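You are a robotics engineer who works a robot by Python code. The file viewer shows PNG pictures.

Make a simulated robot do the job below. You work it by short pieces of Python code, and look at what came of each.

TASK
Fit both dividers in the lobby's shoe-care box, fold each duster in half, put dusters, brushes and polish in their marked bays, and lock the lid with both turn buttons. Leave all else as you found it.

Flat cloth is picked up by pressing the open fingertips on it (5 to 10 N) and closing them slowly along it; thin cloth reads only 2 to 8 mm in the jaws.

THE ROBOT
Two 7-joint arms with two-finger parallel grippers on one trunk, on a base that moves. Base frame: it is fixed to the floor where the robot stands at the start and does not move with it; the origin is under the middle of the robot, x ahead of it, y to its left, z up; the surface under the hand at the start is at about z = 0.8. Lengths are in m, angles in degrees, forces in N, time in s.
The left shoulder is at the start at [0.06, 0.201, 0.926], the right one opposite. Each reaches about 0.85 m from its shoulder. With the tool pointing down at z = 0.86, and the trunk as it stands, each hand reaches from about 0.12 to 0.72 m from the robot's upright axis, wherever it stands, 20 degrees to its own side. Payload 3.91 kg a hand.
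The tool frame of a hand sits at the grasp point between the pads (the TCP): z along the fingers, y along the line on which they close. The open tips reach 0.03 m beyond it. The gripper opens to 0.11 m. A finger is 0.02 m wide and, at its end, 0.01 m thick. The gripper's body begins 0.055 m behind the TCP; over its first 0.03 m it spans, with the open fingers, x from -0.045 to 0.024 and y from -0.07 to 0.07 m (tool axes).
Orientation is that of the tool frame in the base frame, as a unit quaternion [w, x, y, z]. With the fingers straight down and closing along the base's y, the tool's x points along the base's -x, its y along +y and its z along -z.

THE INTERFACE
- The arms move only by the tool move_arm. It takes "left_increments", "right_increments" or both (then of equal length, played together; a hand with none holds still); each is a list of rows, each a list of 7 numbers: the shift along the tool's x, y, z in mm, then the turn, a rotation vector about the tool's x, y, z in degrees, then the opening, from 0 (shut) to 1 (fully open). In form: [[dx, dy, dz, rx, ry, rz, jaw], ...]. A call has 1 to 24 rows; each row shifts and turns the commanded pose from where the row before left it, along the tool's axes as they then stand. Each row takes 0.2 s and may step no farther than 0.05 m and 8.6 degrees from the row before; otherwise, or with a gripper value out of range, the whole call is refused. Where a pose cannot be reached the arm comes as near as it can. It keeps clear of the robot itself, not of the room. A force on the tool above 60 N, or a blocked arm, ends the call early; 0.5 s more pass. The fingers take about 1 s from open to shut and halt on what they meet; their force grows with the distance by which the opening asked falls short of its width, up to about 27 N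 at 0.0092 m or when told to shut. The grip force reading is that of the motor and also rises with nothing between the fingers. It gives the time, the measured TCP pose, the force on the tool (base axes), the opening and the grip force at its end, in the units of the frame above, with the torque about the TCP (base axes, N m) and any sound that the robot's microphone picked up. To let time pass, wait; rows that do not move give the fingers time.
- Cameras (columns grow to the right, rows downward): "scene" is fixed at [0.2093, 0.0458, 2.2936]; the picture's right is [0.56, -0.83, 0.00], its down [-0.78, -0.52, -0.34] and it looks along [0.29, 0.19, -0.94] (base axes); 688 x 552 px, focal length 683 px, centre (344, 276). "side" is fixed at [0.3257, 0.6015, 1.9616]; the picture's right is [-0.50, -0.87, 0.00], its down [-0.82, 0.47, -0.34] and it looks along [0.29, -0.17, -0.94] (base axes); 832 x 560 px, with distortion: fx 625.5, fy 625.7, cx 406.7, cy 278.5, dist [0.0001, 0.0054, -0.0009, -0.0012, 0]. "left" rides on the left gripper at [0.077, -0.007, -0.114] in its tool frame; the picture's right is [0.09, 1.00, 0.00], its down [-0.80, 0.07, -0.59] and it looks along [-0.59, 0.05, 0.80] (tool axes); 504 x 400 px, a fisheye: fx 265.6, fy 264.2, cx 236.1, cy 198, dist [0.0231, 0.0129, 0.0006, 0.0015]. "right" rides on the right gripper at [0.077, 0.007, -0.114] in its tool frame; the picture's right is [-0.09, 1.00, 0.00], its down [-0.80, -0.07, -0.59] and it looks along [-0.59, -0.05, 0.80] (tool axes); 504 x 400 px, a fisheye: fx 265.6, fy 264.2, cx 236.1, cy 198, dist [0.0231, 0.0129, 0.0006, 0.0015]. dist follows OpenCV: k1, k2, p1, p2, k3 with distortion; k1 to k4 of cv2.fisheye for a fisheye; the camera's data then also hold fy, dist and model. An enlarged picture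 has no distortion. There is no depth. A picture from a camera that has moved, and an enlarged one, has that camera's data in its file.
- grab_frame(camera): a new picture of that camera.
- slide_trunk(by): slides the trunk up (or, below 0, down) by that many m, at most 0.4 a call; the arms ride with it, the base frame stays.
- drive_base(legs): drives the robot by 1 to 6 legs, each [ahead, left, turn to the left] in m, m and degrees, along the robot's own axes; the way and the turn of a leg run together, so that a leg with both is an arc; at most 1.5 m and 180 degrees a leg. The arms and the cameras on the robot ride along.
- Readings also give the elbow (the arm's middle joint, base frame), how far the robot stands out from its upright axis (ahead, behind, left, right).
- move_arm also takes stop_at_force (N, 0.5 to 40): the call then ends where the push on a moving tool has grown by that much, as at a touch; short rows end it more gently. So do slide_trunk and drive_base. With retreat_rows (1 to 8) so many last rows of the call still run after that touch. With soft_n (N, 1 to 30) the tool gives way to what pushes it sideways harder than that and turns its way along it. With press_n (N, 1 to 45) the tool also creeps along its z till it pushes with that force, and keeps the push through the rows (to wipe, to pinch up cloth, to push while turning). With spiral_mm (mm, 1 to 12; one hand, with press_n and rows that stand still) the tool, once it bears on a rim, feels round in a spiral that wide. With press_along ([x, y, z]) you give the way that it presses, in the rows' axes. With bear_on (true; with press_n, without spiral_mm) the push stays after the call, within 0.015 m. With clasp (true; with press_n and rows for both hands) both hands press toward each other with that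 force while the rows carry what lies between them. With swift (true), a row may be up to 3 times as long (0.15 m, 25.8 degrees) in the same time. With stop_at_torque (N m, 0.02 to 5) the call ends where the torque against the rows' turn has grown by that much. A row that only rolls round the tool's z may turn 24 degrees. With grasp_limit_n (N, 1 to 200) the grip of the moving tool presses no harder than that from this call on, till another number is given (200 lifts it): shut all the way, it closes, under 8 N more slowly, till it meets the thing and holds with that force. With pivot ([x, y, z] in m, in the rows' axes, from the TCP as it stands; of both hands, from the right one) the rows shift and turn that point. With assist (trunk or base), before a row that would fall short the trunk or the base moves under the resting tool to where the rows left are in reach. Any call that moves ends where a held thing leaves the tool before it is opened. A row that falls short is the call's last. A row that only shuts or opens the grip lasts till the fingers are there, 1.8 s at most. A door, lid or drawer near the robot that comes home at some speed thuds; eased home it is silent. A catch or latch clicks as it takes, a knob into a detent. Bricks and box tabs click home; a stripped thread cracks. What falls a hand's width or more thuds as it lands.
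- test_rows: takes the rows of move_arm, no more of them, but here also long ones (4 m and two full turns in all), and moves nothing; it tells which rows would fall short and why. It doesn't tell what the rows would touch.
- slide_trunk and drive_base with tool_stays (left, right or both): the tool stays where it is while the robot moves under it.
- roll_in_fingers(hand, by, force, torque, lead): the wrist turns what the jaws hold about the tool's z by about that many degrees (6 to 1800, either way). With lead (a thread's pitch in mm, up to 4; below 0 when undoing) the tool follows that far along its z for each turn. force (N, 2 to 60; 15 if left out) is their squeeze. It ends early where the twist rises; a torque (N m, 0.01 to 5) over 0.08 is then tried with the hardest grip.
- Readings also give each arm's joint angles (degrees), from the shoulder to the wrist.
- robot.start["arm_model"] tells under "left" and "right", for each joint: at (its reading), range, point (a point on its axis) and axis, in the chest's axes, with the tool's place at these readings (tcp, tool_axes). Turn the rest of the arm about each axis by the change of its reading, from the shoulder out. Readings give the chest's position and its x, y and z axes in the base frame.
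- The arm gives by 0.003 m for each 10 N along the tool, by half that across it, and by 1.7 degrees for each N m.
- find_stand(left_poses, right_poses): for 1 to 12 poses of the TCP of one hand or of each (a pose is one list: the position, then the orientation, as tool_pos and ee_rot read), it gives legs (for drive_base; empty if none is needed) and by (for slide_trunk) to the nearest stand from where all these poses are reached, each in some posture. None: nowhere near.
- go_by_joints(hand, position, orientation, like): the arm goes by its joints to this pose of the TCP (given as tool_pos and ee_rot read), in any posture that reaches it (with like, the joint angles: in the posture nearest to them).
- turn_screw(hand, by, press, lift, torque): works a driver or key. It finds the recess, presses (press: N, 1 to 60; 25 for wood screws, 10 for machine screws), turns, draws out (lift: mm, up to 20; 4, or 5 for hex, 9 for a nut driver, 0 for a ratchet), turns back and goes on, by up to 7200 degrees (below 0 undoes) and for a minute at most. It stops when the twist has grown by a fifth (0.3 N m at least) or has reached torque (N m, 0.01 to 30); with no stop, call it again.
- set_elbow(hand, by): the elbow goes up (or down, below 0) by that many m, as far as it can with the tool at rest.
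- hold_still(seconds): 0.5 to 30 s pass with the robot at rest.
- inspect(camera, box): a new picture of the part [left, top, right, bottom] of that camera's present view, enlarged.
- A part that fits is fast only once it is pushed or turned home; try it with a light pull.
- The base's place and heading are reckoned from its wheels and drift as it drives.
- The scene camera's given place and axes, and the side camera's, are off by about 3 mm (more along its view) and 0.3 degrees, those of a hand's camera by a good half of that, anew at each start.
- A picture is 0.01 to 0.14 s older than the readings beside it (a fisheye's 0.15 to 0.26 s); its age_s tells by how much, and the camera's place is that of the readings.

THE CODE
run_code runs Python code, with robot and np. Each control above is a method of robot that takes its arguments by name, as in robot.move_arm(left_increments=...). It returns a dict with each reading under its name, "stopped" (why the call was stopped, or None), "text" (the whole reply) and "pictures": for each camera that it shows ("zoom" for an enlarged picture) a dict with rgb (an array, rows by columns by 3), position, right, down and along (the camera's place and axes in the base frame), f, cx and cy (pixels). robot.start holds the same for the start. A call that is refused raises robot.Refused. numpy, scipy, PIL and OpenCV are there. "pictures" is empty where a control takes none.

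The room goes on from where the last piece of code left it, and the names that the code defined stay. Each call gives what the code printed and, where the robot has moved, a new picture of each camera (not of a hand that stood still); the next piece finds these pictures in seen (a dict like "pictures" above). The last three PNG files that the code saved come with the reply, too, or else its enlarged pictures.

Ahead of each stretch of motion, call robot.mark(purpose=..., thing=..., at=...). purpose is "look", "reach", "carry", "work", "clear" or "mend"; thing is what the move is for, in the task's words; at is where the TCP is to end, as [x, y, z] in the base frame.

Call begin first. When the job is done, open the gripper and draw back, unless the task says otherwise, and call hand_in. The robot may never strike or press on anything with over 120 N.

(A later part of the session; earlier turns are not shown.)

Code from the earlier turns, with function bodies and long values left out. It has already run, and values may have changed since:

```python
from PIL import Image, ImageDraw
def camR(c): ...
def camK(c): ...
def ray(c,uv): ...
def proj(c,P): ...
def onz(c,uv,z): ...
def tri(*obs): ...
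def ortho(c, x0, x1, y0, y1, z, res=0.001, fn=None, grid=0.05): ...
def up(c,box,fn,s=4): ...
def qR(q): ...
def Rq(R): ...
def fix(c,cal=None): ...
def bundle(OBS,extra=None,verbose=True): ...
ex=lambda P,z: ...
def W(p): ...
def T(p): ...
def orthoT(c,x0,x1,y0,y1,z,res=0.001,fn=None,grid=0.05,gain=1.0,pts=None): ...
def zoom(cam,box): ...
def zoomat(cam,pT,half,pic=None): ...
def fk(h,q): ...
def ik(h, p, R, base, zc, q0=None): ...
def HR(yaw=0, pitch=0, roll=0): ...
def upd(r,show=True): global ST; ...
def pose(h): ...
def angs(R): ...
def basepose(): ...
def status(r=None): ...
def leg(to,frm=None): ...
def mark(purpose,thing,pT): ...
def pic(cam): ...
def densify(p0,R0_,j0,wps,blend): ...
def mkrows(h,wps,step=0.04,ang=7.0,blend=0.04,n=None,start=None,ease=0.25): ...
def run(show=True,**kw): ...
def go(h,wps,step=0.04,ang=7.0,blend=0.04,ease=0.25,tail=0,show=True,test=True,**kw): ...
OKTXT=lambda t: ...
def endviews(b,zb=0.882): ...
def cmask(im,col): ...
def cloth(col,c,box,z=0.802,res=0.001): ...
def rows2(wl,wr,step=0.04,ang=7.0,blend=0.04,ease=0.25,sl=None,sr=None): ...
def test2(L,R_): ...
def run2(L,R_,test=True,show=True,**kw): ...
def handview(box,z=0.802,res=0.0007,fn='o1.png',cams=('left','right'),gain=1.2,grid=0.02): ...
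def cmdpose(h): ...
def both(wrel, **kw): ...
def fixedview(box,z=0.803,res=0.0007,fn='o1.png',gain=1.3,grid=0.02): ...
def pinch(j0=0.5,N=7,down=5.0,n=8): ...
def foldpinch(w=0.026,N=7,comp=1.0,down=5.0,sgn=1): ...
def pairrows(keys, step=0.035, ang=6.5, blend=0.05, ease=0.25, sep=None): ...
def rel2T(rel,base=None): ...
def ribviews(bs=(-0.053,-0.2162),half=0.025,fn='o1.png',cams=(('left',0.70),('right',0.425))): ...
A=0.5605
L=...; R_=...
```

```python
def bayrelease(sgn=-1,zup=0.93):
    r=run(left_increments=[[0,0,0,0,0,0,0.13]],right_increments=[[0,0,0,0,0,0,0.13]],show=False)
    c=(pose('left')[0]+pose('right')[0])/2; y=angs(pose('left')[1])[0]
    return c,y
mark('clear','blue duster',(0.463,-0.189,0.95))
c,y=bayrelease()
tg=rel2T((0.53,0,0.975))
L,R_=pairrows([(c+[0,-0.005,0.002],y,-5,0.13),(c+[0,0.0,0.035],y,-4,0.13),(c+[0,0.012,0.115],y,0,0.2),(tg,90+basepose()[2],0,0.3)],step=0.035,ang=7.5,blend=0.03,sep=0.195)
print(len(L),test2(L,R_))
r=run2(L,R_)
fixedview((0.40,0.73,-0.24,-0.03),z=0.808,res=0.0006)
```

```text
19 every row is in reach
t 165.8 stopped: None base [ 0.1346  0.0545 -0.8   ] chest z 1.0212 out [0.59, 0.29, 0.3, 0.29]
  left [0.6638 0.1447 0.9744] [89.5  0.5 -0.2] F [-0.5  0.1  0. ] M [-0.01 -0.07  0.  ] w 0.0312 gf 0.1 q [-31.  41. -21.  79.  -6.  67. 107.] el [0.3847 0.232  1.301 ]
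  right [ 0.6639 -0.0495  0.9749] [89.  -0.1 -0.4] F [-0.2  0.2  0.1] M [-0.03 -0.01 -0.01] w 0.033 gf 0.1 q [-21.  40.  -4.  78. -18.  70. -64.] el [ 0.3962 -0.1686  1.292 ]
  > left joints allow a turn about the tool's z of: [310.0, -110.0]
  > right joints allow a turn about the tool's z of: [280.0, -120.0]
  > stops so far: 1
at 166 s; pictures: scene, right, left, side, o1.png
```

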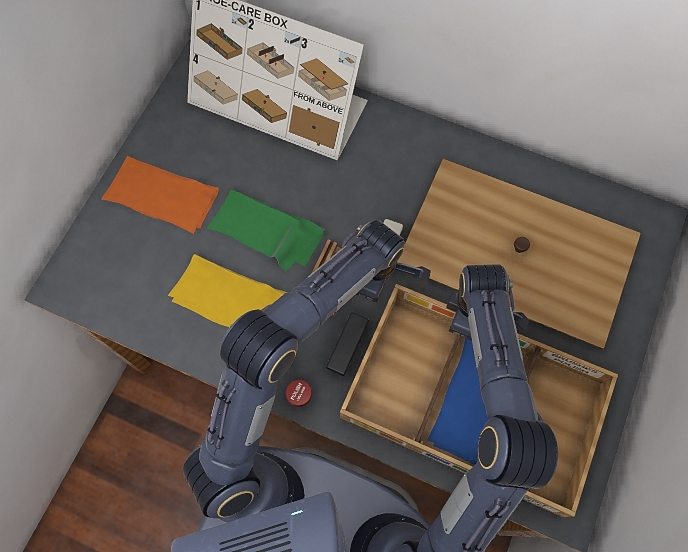

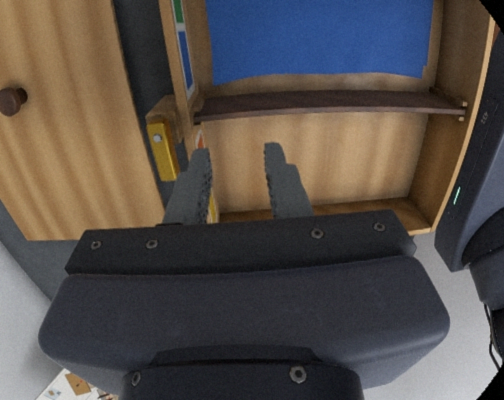

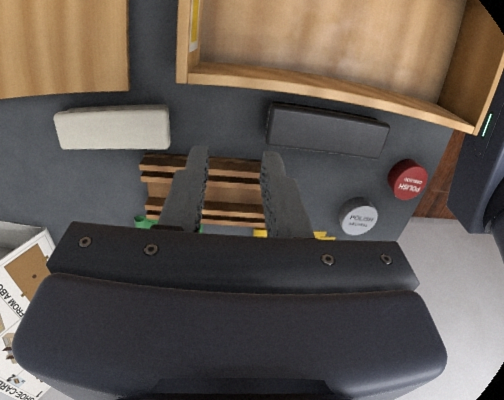

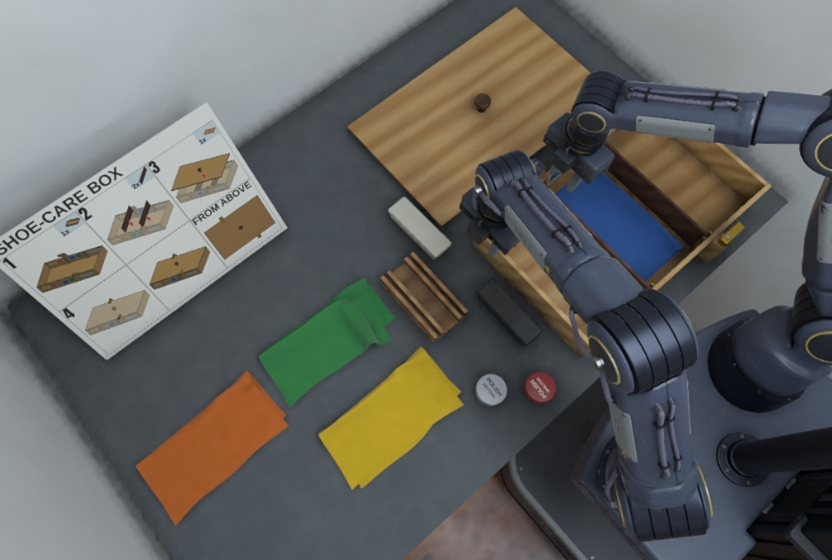

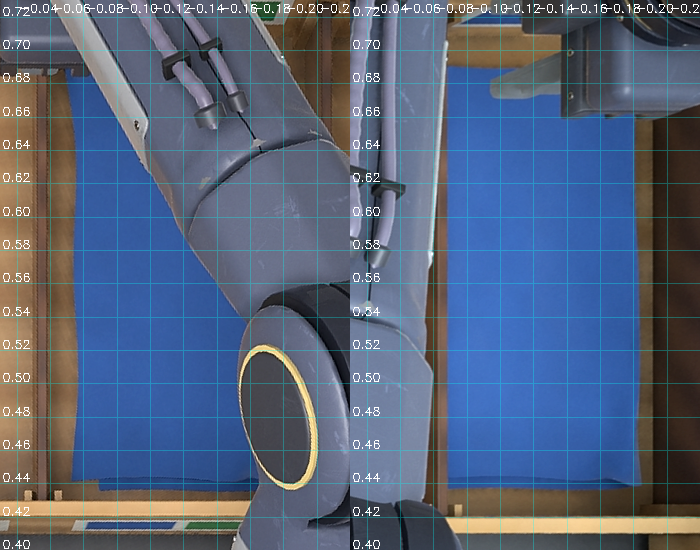

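```python
mark('reach','green duster',(0.79,0.358,0.832))
r=upd(robot.drive_base(legs=[leg((0.143,0.46,0))]),True)
L,R_=rows2([((0.785,0.553,0.93),HR(90),0.24),((0.79,0.553,0.875),HR(90),0.24)],[((0.785,0.356,0.93),HR(90),0.33),((0.79,0.356,0.875),HR(90),0.33)],step=0.035)
r=run2(L,R_)
handview((0.64,0.86,0.30,0.62),res=0.0006)
```

```text
t 168.6 stopped: None base [0.1425 0.4475 0.3   ] chest z 1.0212 out [0.59, 0.29, 0.3, 0.29]
  left [0.6693 0.5478 0.9744] [90.3  0.4  0. ] F [-0.5 -0.  -0.4] M [ 0.01 -0.07  0.01] w 0.0312 gf 0.0 q [-31.  41. -21.  79.  -6.  67. 107.] el [0.3888 0.6296 1.301 ]
  right [0.6719 0.3528 0.9752] [89.8 -0.1 -0.4] F [-0.   0.4  0.1] M [-0.05  0.01 -0.02] w 0.033 gf 0.1 q [-21.  40.  -4.  78. -18.  70. -64.] el [0.4057 0.2302 1.292 ]
  > stops so far: 1
t 170.5 stopped: None base [0.1425 0.4474 0.3   ] chest z 1.0212 out [0.7, 0.29, 0.29, 0.29]
  left [0.7898 0.5529 0.8746] [89.9 -0.1 -0.1] F [-0.5  0.2  0.3] M [-0.02 -0.07  0.01] w 0.0252 gf 0.1 q [-18.  67. -19.  46.  -2.  72. 100.] el [0.4954 0.6062 1.18  ]
  right [0.7901 0.3555 0.8753] [89.9  0.1 -0.2] F [0.1 0.5 0.2] M [-0.08  0.03 -0.02] w 0.036 gf 0.1 q [-13.  66.  -3.  47. -18.  72. -72.] el [0.5035 0.2652 1.176 ]
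  > left joints allow a turn about the tool's z of: [290.0, -80.0]
  > right joints allow a turn about the tool's z of: [260.0, -110.0]
  > stops so far: 1
at 171 s; pictures: scene, right, left, side, o1.png
```

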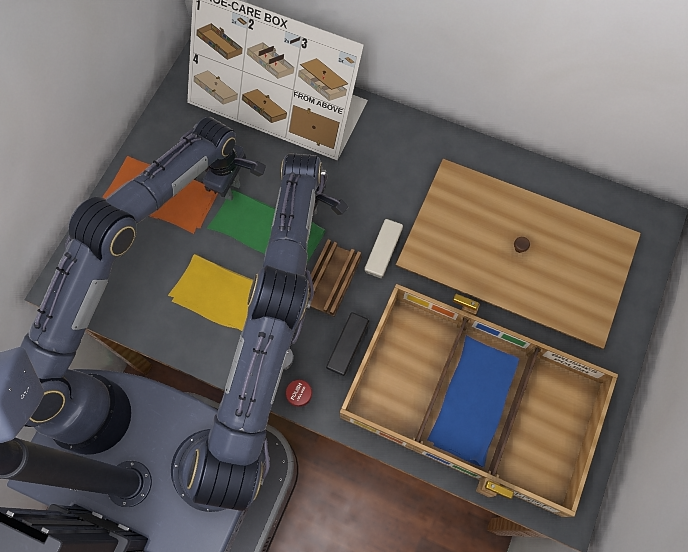

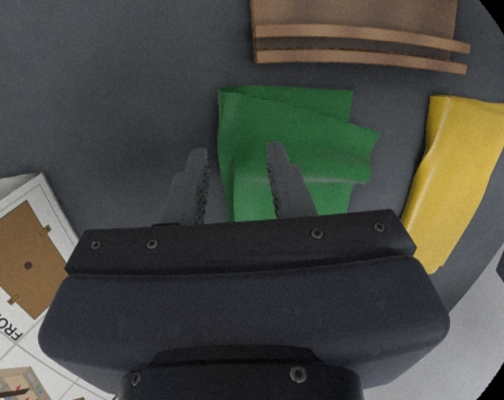

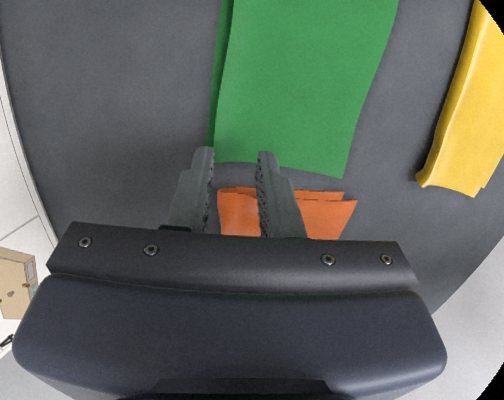

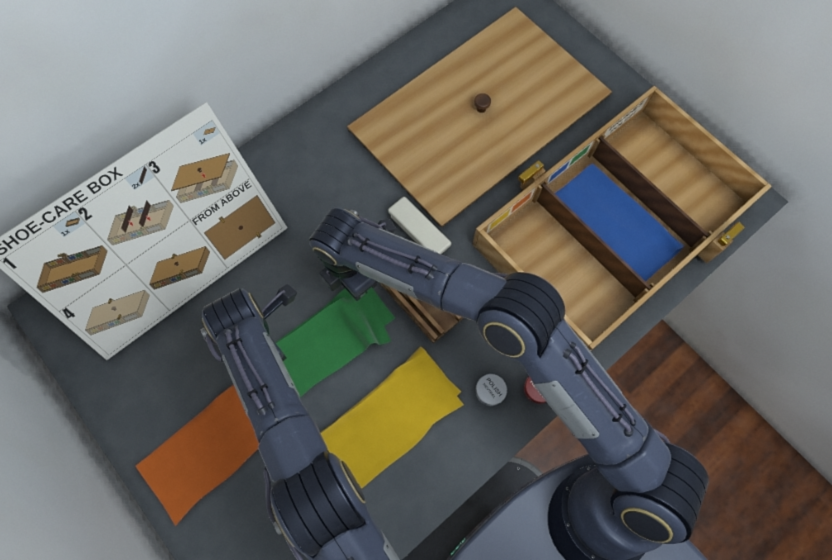

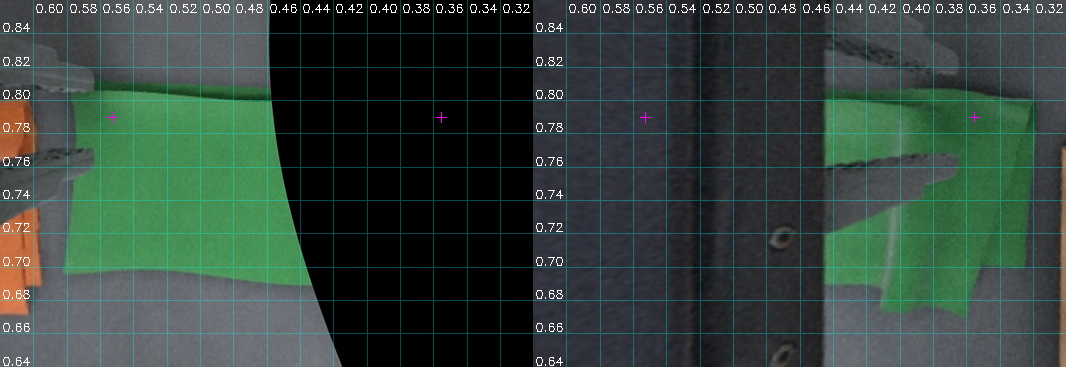

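```python
def foldpinch2(wl,wr,sl,sr,N=7,down=5.0,n=3):
    # w: opening; s: shift of the hand along the tool's +y (mm) while closing
    out=[]
    for w,s in((wl,sl),(wr,sr)):
        j0=w/0.11; rows=[[0,0,down/2,0,0,0,j0]]*2+[[0,0,0,0,0,0,j0]]*4
        ws=list(np.linspace(w,0.013,n+1))+[0]
        for w0,w1 in zip(ws[:-1],ws[1:]): rows.append([0,float(s*(w0-max(w1,0.003))/(w-0.003)),0,0,0,0,float(w1/0.11)])
        out.append(rows+[[0,0,0,0,0,0,0]]*3)
    return run(left_increments=out[0],right_increments=out[1],press_n=N)
mark('reach','green duster',(0.791,0.352,0.832))
L,R_=rows2([((0.805,0.550,0.842),HR(90),0.028/0.11)],[((0.791,0.352,0.842),HR(90),0.036/0.11)],step=0.02)
r=run2(L,R_,show=False)
mark('work','green duster',(0.797,0.352,0.832))
r=foldpinch2(0.028,0.036,12,-6)
handview((0.64,0.86,0.30,0.62),res=0.0006)
```

```text
t 174.3 stopped: None base [0.1425 0.4474 0.3   ] chest z 1.0213 out [0.71, 0.29, 0.29, 0.29]
  left [0.795  0.5493 0.8326] [89.8  0.4  0.2] F [ 2.3 -0.2  6. ] M [ 0.   -0.14 -0.01] w 0.0024 gf 27.4 q [-17.  71. -19.  46.  -2.  67. 100.] el [0.5066 0.6011 1.156 ]
  right [0.7963 0.3522 0.8319] [89.8 -0.6  0.2] F [-3.8  0.2  6.9] M [-0.08  0.14 -0.04] w 0.0045 gf 4.7 q [-11.  71.  -3.  44. -18.  70. -73.] el [0.5169 0.2659 1.147 ]
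  > left joints allow a turn about the tool's z of: [290.0, -80.0]
  > right joints allow a turn about the tool's z of: [260.0, -110.0]
  > stops so far: 1
at 174 s; pictures: scene, right, left, side, o1.png
```

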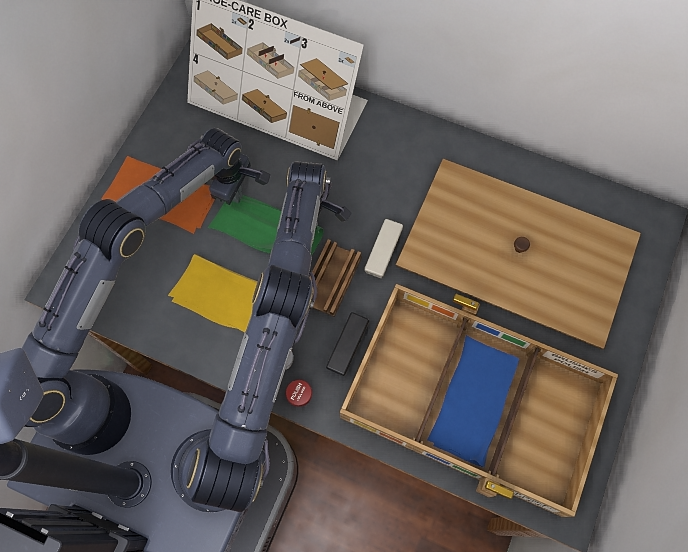

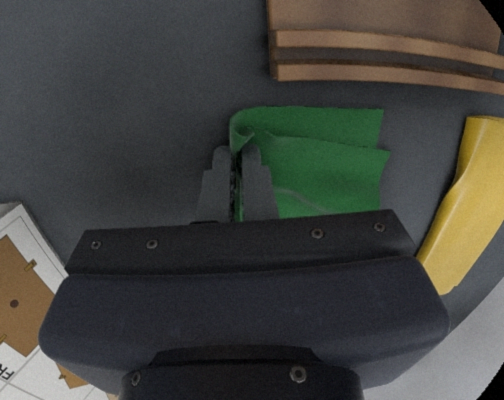

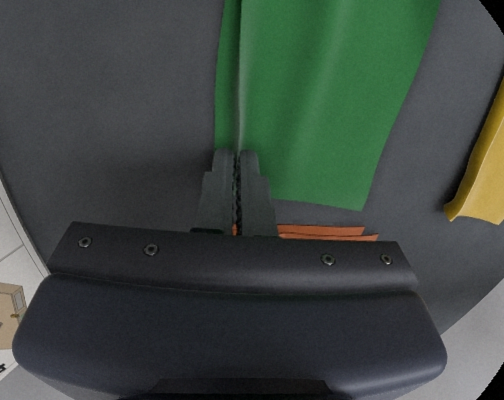

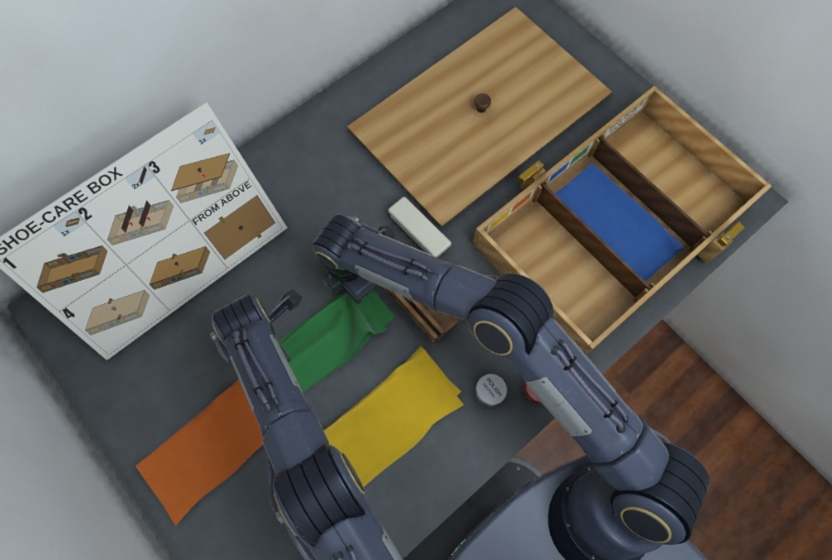

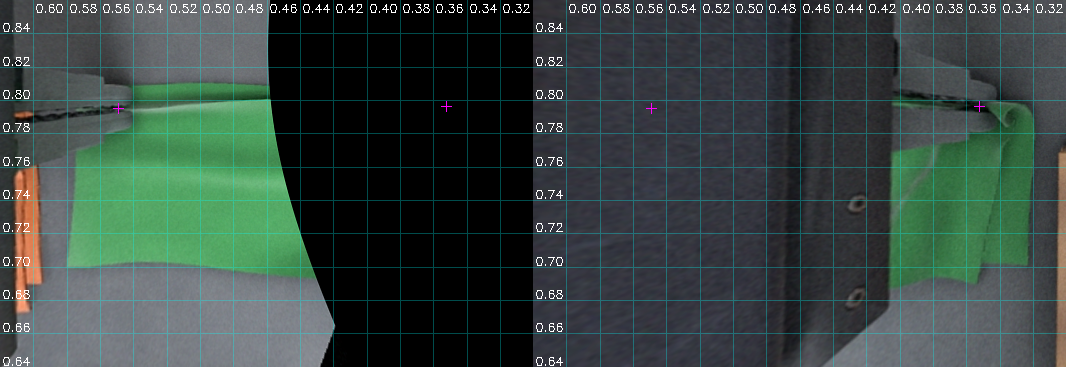

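```python
mark('carry','green duster',(0.77,0.352,0.975))
r=both([((0,0,0.07),HR(90)),((-0.025,0,0.143),HR(90))],step=0.02,blend=0.05,tail=1)
zoom('right',[170,50,330,210]); zoom('left',[160,0,330,200]); zoom('side',[250,235,400,370]);
```

```text
t 177.2 stopped: None base [0.1425 0.4474 0.3   ] chest z 1.0212 out [0.68, 0.29, 0.29, 0.29]
  left [0.7688 0.5499 0.9744] [90.4 -0.4 -0. ] F [-0.4 -0.   0.1] M [-0.04 -0.05  0.  ] w 0.0024 gf 26.7 q [-23.  58. -20.  47.  -3.  82. 102.] el [0.4645 0.6098 1.229 ]
  right [0.7707 0.3522 0.9745] [90.1  0.1 -0.2] F [-0.1  0.8 -0.1] M [-0.09  0.01 -0.01] w 0.0027 gf 27.1 q [-16.  56.  -3.  47. -18.  82. -72.] el [0.4725 0.2567 1.225 ]
  > left joints allow a turn about the tool's z of: [290.0, -80.0]
  > right joints allow a turn about the tool's z of: [260.0, -110.0]
  > stops so far: 1
at 178 s; pictures: scene, right, left, side, 266_zoom.png, 267_zoom.png, 268_zoom.png
```

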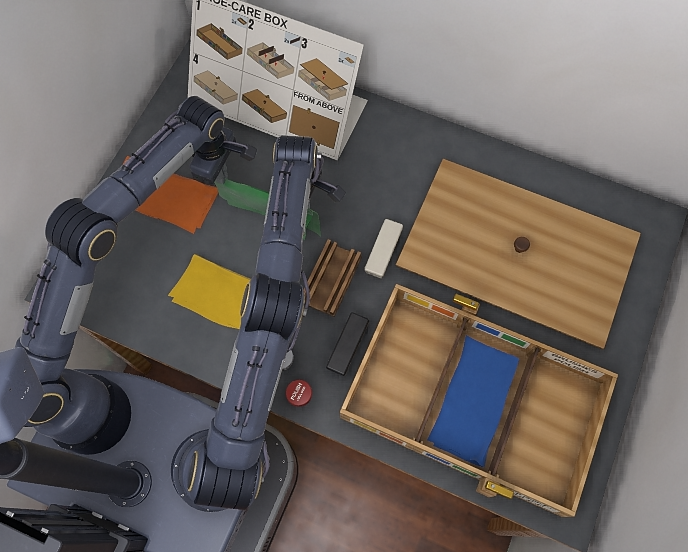

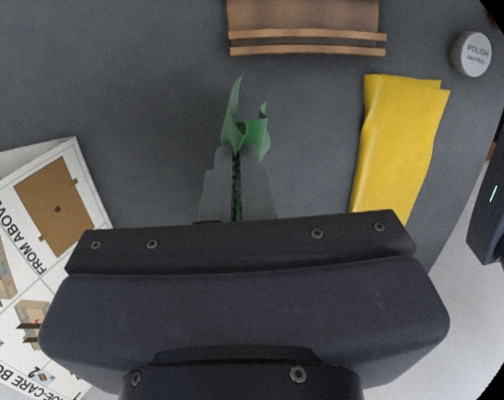

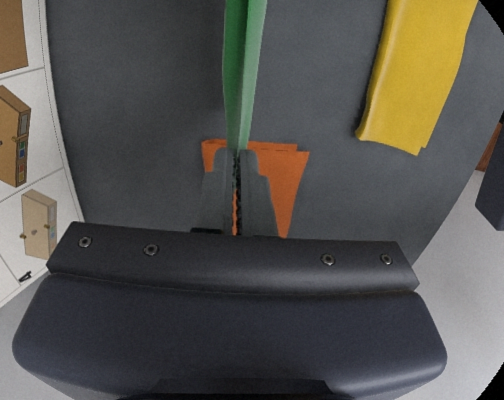

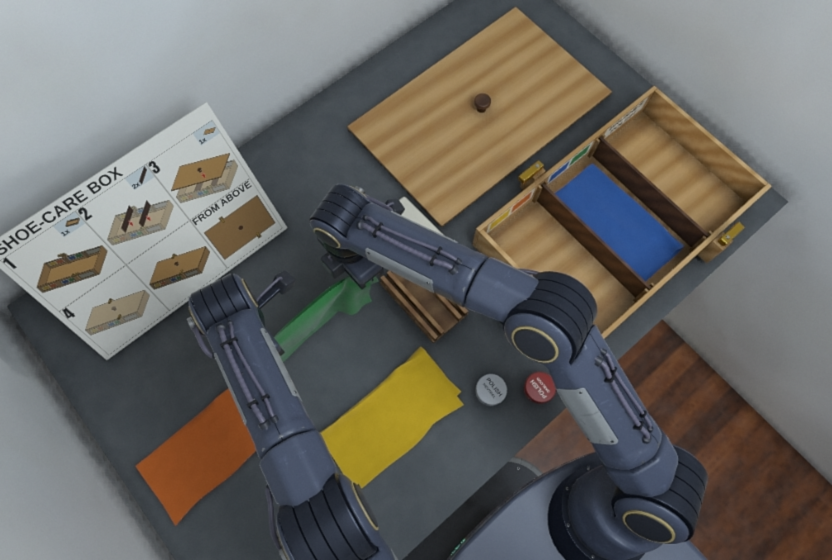

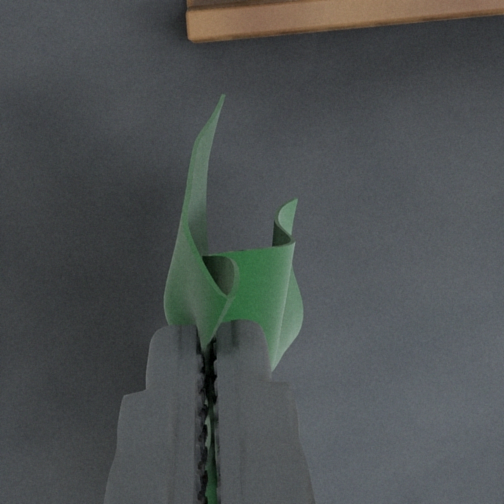

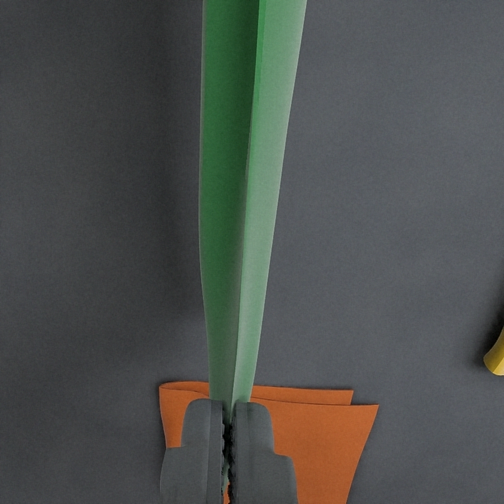

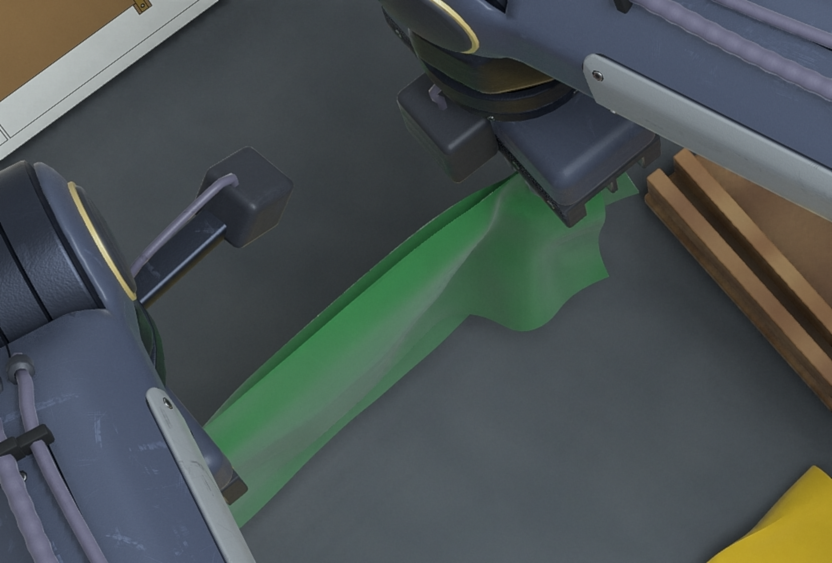

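```python
mark('mend','green duster',(0.79,0.352,0.841))
r=both([((-0.03,0,0.0),HR(90)),((-0.112,0,-0.003),HR(90))],step=0.022,blend=0.03,tail=2,show=False)
r=both([((0.003,0,-0.017),HR(90)),((0.03,0,-0.036),HR(90,-3)),((0.134,0,-0.13),HR(90,-8))],step=0.018,blend=0.02,show=False)
r=run(left_increments=[[0,0,0,0,0,0,0.17]],right_increments=[[0,0,0,0,0,0,0.17]],show=False)
r=both([((0.034,0,-0.002),HR(90,2),0.17),((0.026,0,0.04),HR(90,2),0.1),((-0.025,0,0.05),HR(90,0),0.0)],step=0.022,blend=0.02)
handview((0.64,0.86,0.30,0.62),res=0.0006)
zoom('side',[250,265,410,415]);
```

```text
t 186.7 stopped: None base [0.1425 0.4474 0.3   ] chest z 1.0212 out [0.68, 0.29, 0.29, 0.29]
  left [0.7652 0.5499 0.8908] [89.9 -0.   0.6] F [-0.7  0.2 -0.3] M [-0.02 -0.08  0.  ] w 0.0 gf 21.8 q [-22.  61. -21.  55.  -2.  69. 101.] el [0.4766 0.6035 1.211 ]
  right [0.7671 0.3532 0.8914] [89.8 -0.  -0. ] F [-0.   0.4  0.2] M [-0.06  0.01 -0.01] w 0.0 gf 21.6 q [-14.  60.  -2.  55. -19.  70. -70.] el [0.4873 0.254  1.204 ]
  > left joints allow a turn about the tool's z of: [290.0, -80.0]
  > right joints allow a turn about the tool's z of: [270.0, -110.0]
  > stops so far: 1
at 187 s; pictures: scene, right, left, side, o1.png
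```

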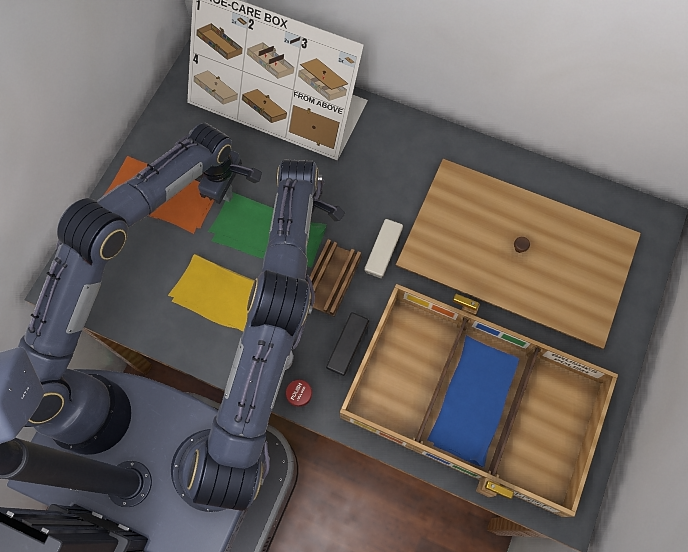

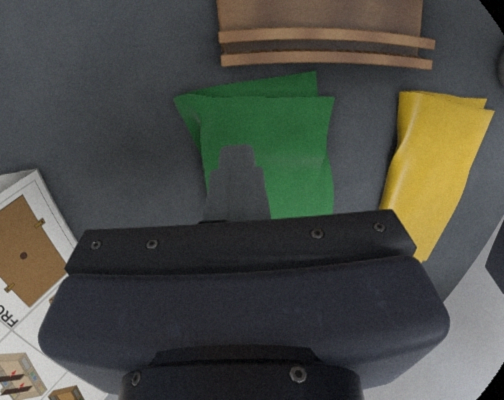

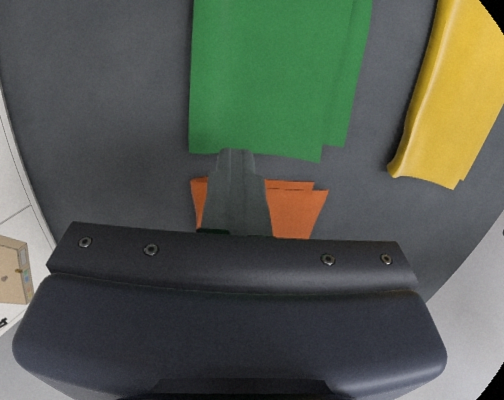

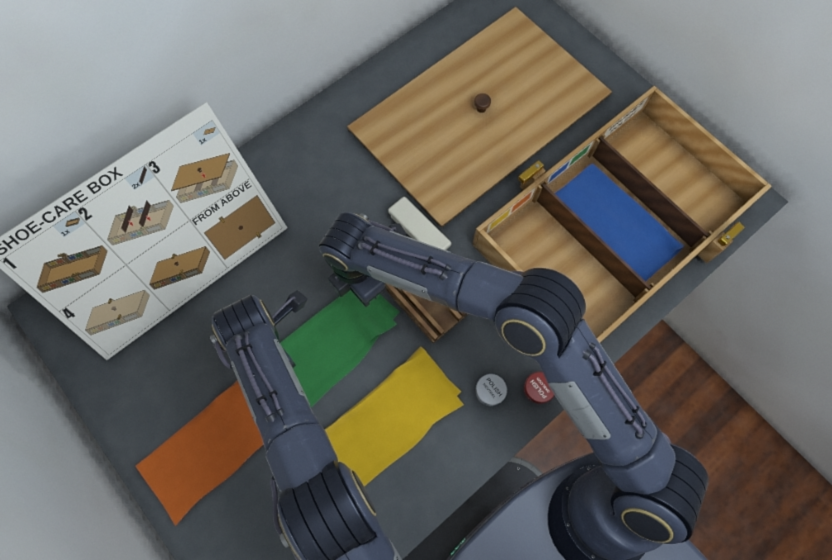

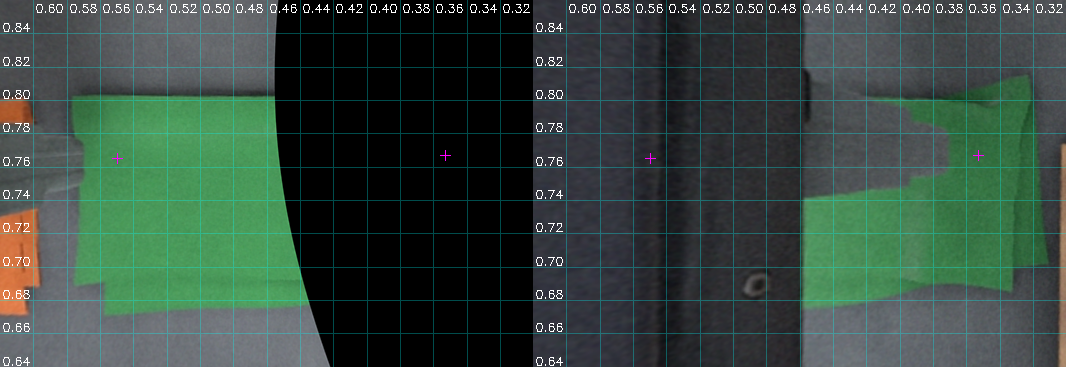

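```python
mark('mend','green duster',(0.697,0.534,0.832))
r=go('left',[((0.716,0.545,0.865),HR(90),0),((0.716,0.545,0.838),HR(90),0)],step=0.025,blend=0.02,show=False)
rows=[[0,0,2,0,0,0,0]]*2+[[0,0,0,0,0,0,0]]*3+[[2.3,3.9,0,0,0,0,0]]*5+[[0,0,0,0,0,0,0]]
r=run(left_increments=rows,press_n=3)
p,R=cmdpose('left')
rows=mkrows('left',[((p[0],p[1],0.862),HR(90),0.1),((0.79,0.548,0.875),HR(90),0.24)],step=0.025,blend=0.02,start=(p,R))
r=run(left_increments=rows)
handview((0.64,0.86,0.30,0.62),res=0.0006)
```

```text
t 190.4 stopped: None base [0.1425 0.4474 0.3   ] chest z 1.0212 out [0.68, 0.29, 0.3, 0.29]
  left [0.697  0.5334 0.8328] [89.9  0.2  0.1] F [0.7 1.2 2.9] M [-0.03 -0.11  0.  ] w 0.0 gf 20.9 q [-26.  58. -21.  78.  -2.  51. 105.] el [0.4575 0.5938 1.234 ]
  right [0.7672 0.353  0.8915] [89.8 -0.  -0. ] F [0.1 0.4 0.1] M [-0.05  0.02 -0.01] w 0.0 gf 21.4 q [-13.  60.  -2.  55. -19.  70. -70.] el [0.4873 0.254  1.204 ]
  > left joints allow a turn about the tool's z of: [310.0, -100.0]
  > stops so far: 1
t 192.3 stopped: None base [0.1425 0.4474 0.3   ] chest z 1.0212 out [0.71, 0.29, 0.29, 0.29]
  left [0.7906 0.5482 0.8751] [90.3 -0.3 -0.4] F [-1.  -0.2 -0.3] M [ 0.03 -0.14  0.  ] w 0.0252 gf 0.0 q [-19.  67. -20.  46.  -1.  72. 100.] el [0.4955 0.6011 1.178 ]
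  right [0.7672 0.353  0.8915] [89.8 -0.  -0. ] F [0.4 0.3 0. ] M [-0.05  0.05 -0.01] w 0.0 gf 21.1 q [-14.  60.  -2.  55. -19.  70. -70.] el [0.4873 0.254  1.204 ]
  > left joints allow a turn about the tool's z of: [290.0, -80.0]
  > stops so far: 1
at 192 s; pictures: scene, left, side, o1.png
```

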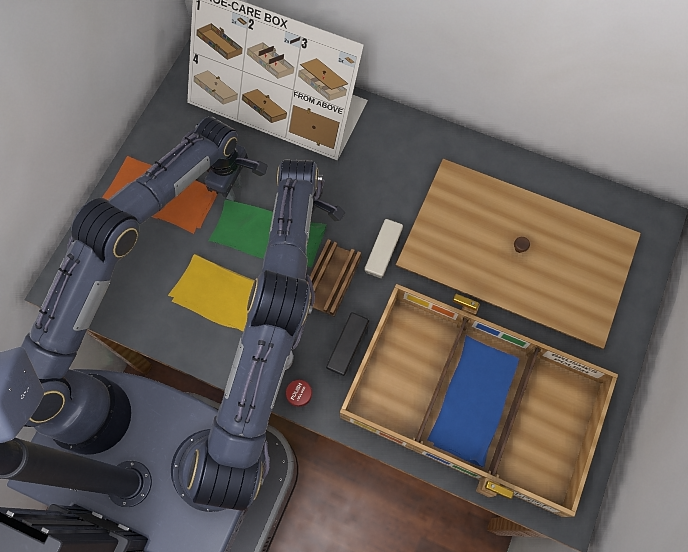

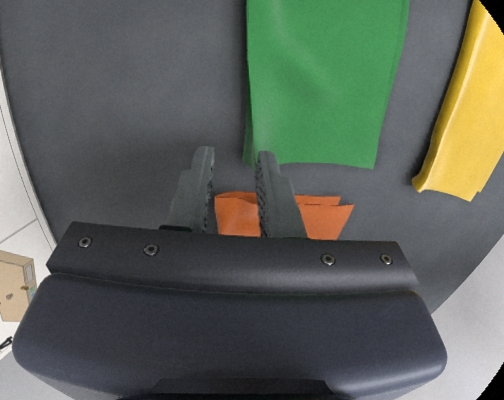

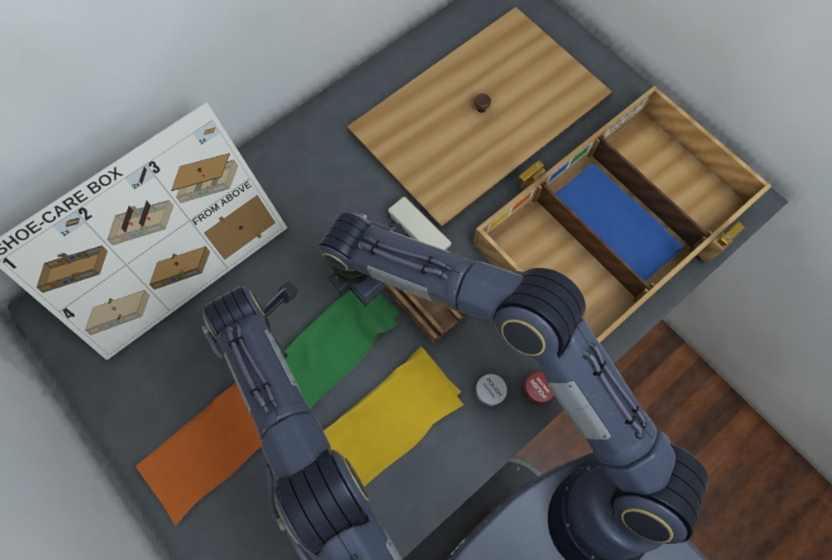

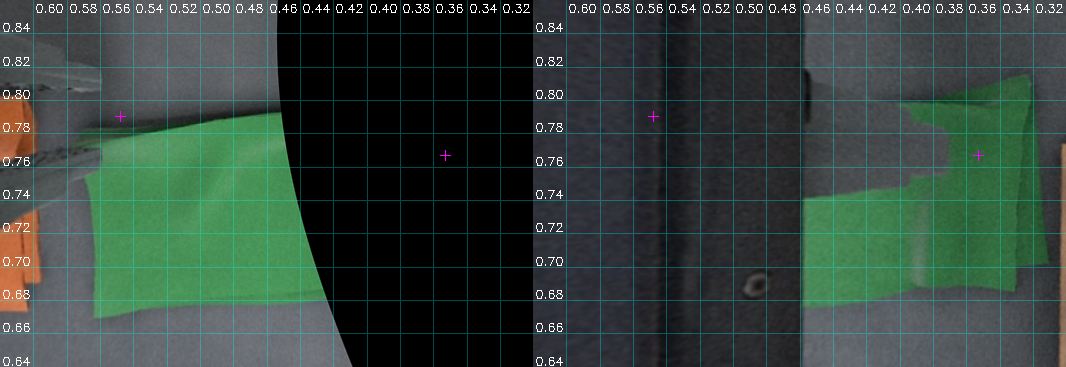

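```python
zoom('left',[215,0,420,200]); zoom('right',[160,55,350,225]); zoom('side',[265,275,410,415]);
```

```text
at 192 s; pictures: 288_zoom.png, 289_zoom.png, 290_zoom.png
```

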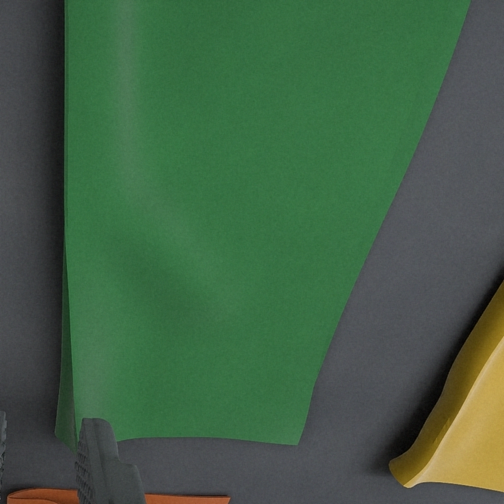

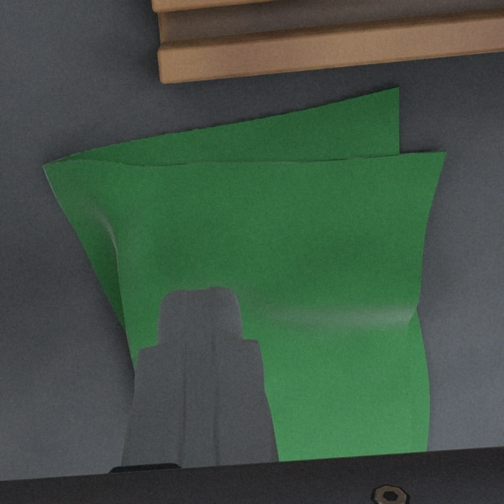

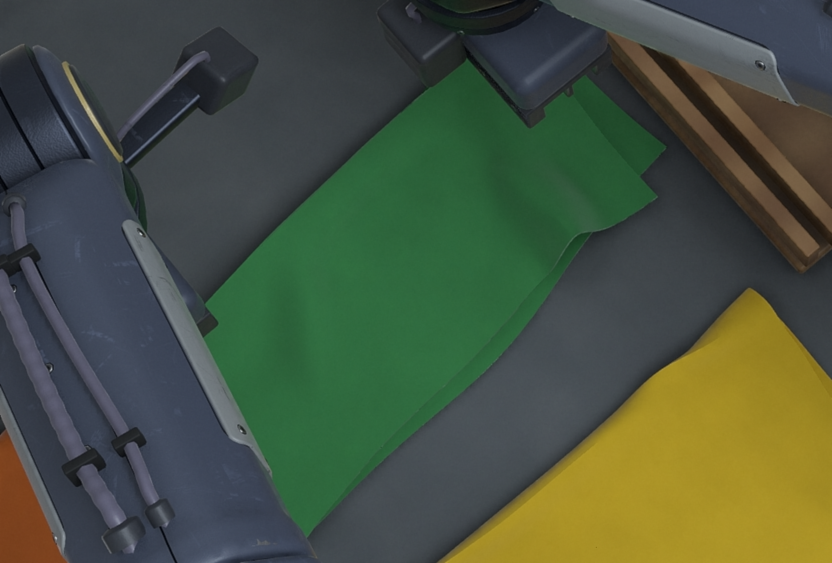

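```python
mark('reach','green duster',(0.788,0.358,0.832))
Rg=HR(95.5,-4)
L,R_=rows2([((0.781,0.544,0.862),Rg,0.026/0.11),((0.781,0.544,0.842),Rg,0.026/0.11)],[((0.7995,0.357,0.87),Rg,0.027/0.11),((0.7995,0.357,0.842),Rg,0.027/0.11)],step=0.015,blend=0.015)
r=run2(L,R_,show=False)
mark('work','green duster',(0.788,0.358,0.832))
r=foldpinch2(0.026,0.027,11,11)
handview((0.64,0.86,0.30,0.62),res=0.0006)
```

```text
t 196.7 stopped: None base [0.1424 0.4474 0.3   ] chest z 1.0213 out [0.71, 0.29, 0.29, 0.29]
  left [0.7694 0.5436 0.8324] [95.5 -3.5  0.1] F [ 1.6 -0.2  7.9] M [ 0.01 -0.09  0.  ] w 0.0027 gf 5.1 q [-19.  70. -21.  50.   0.  69. 106.] el [0.5003 0.5941 1.167 ]
  right [0.7878 0.3584 0.8331] [95.5 -4.3  0.1] F [-1.3  4.4  8.1] M [-0.    0.11 -0.05] w 0.0036 gf 10.0 q [-10.  72.  -1.  41. -18.  75. -78.] el [0.5192 0.2675 1.139 ]
  > left joints allow a turn about the tool's z of: [300.0, -80.0]
  > right joints allow a turn about the tool's z of: [270.0, -100.0]
  > stops so far: 1
at 197 s; pictures: scene, right, left, side, o1.png
```

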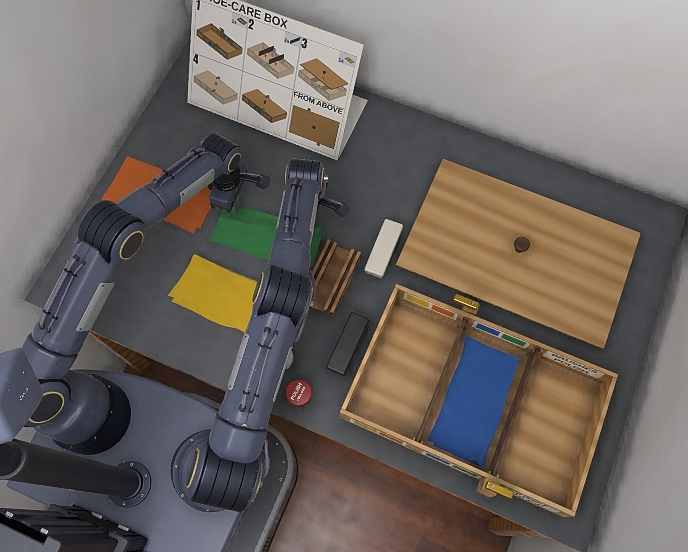

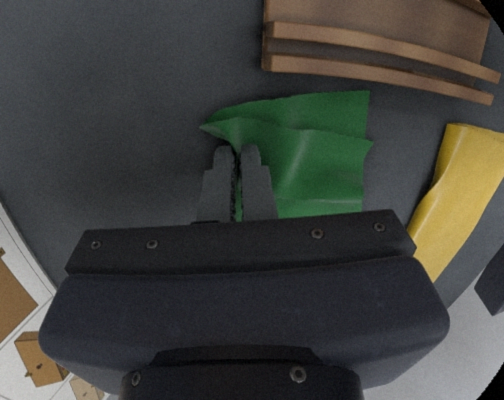

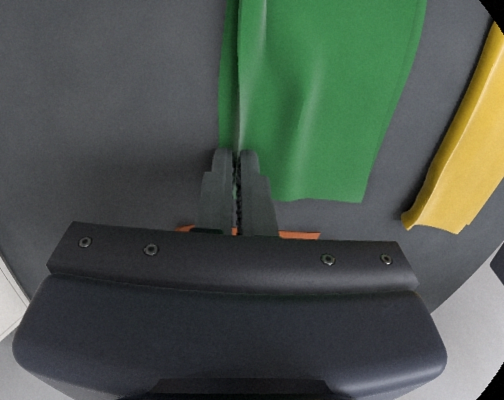

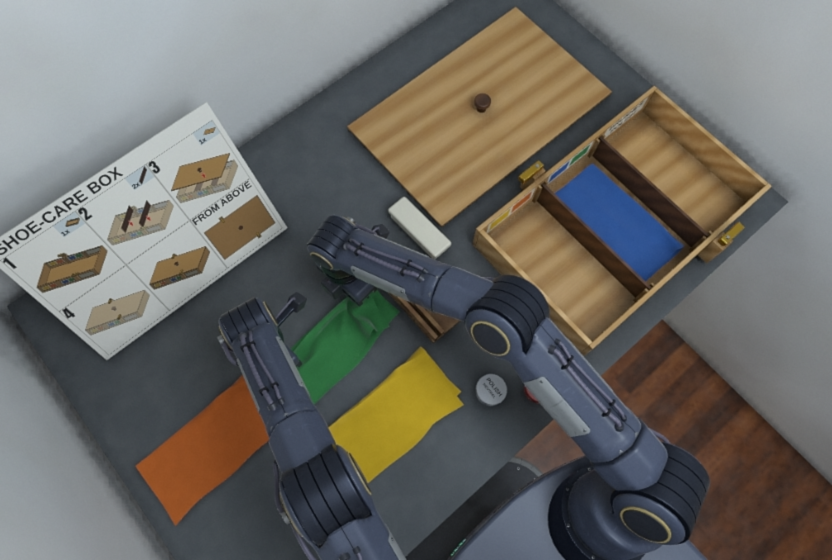

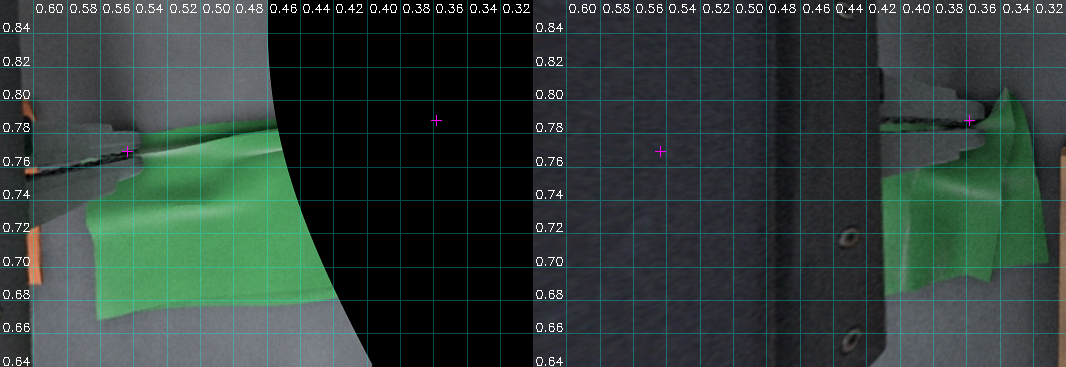

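```python
c=(pose('left')[0]+pose('right')[0])/2
tg=rel2T((0.4175,-0.06,1.055))
L,R_=pairrows([((c[0]-0.01,c[1],0.99),95.5,0),(tg,basepose()[2],0)],step=0.028,blend=0.07)
print(tg,len(L),test2(L,R_),max(np.linalg.norm(w[:3]) for w in L+R_))
mark('carry','green duster',(0.466,-0.18,0.85))
r=run2(L,R_)
zoom('right',[170,40,330,210]); zoom('left',[160,0,330,200]); zoom('scene',[190,190,300,300]);
```

```text
[0.5602 0.3896 1.055 ] 24 every row is in reach 27.017911100700598
t 202.1 stopped: None base [0.1425 0.4474 0.3   ] chest z 1.0212 out [0.56, 0.29, 0.3, 0.34]
  left [0.6531 0.3901 1.0557] [ 0.3 -0.4 -0.1] F [-1.3  0.2  0. ] M [-0.04 -0.06  0.  ] w 0.0027 gf 5.4 q [-38.  49.  -3.  56. -14.  86.  37.] el [0.4041 0.5791 1.282 ]
  right [0.4667 0.3875 1.0538] [ 0.6 -0.  -0.5] F [0.8 0.4 0.4] M [-0.06  0.01  0.  ] w 0.0027 gf 6.5 q [-50.  12. -12. 108. -14.  73.  43.] el [0.2486 0.1825 1.35  ]
  > left joints allow a turn about the tool's z of: [230.0, -140.0]
  > right joints allow a turn about the tool's z of: [130.0, -220.0]
  > stops so far: 1
at 202 s; pictures: scene, right, left, side, 300_zoom.png, 301_zoom.png, 302_zoom.png
```

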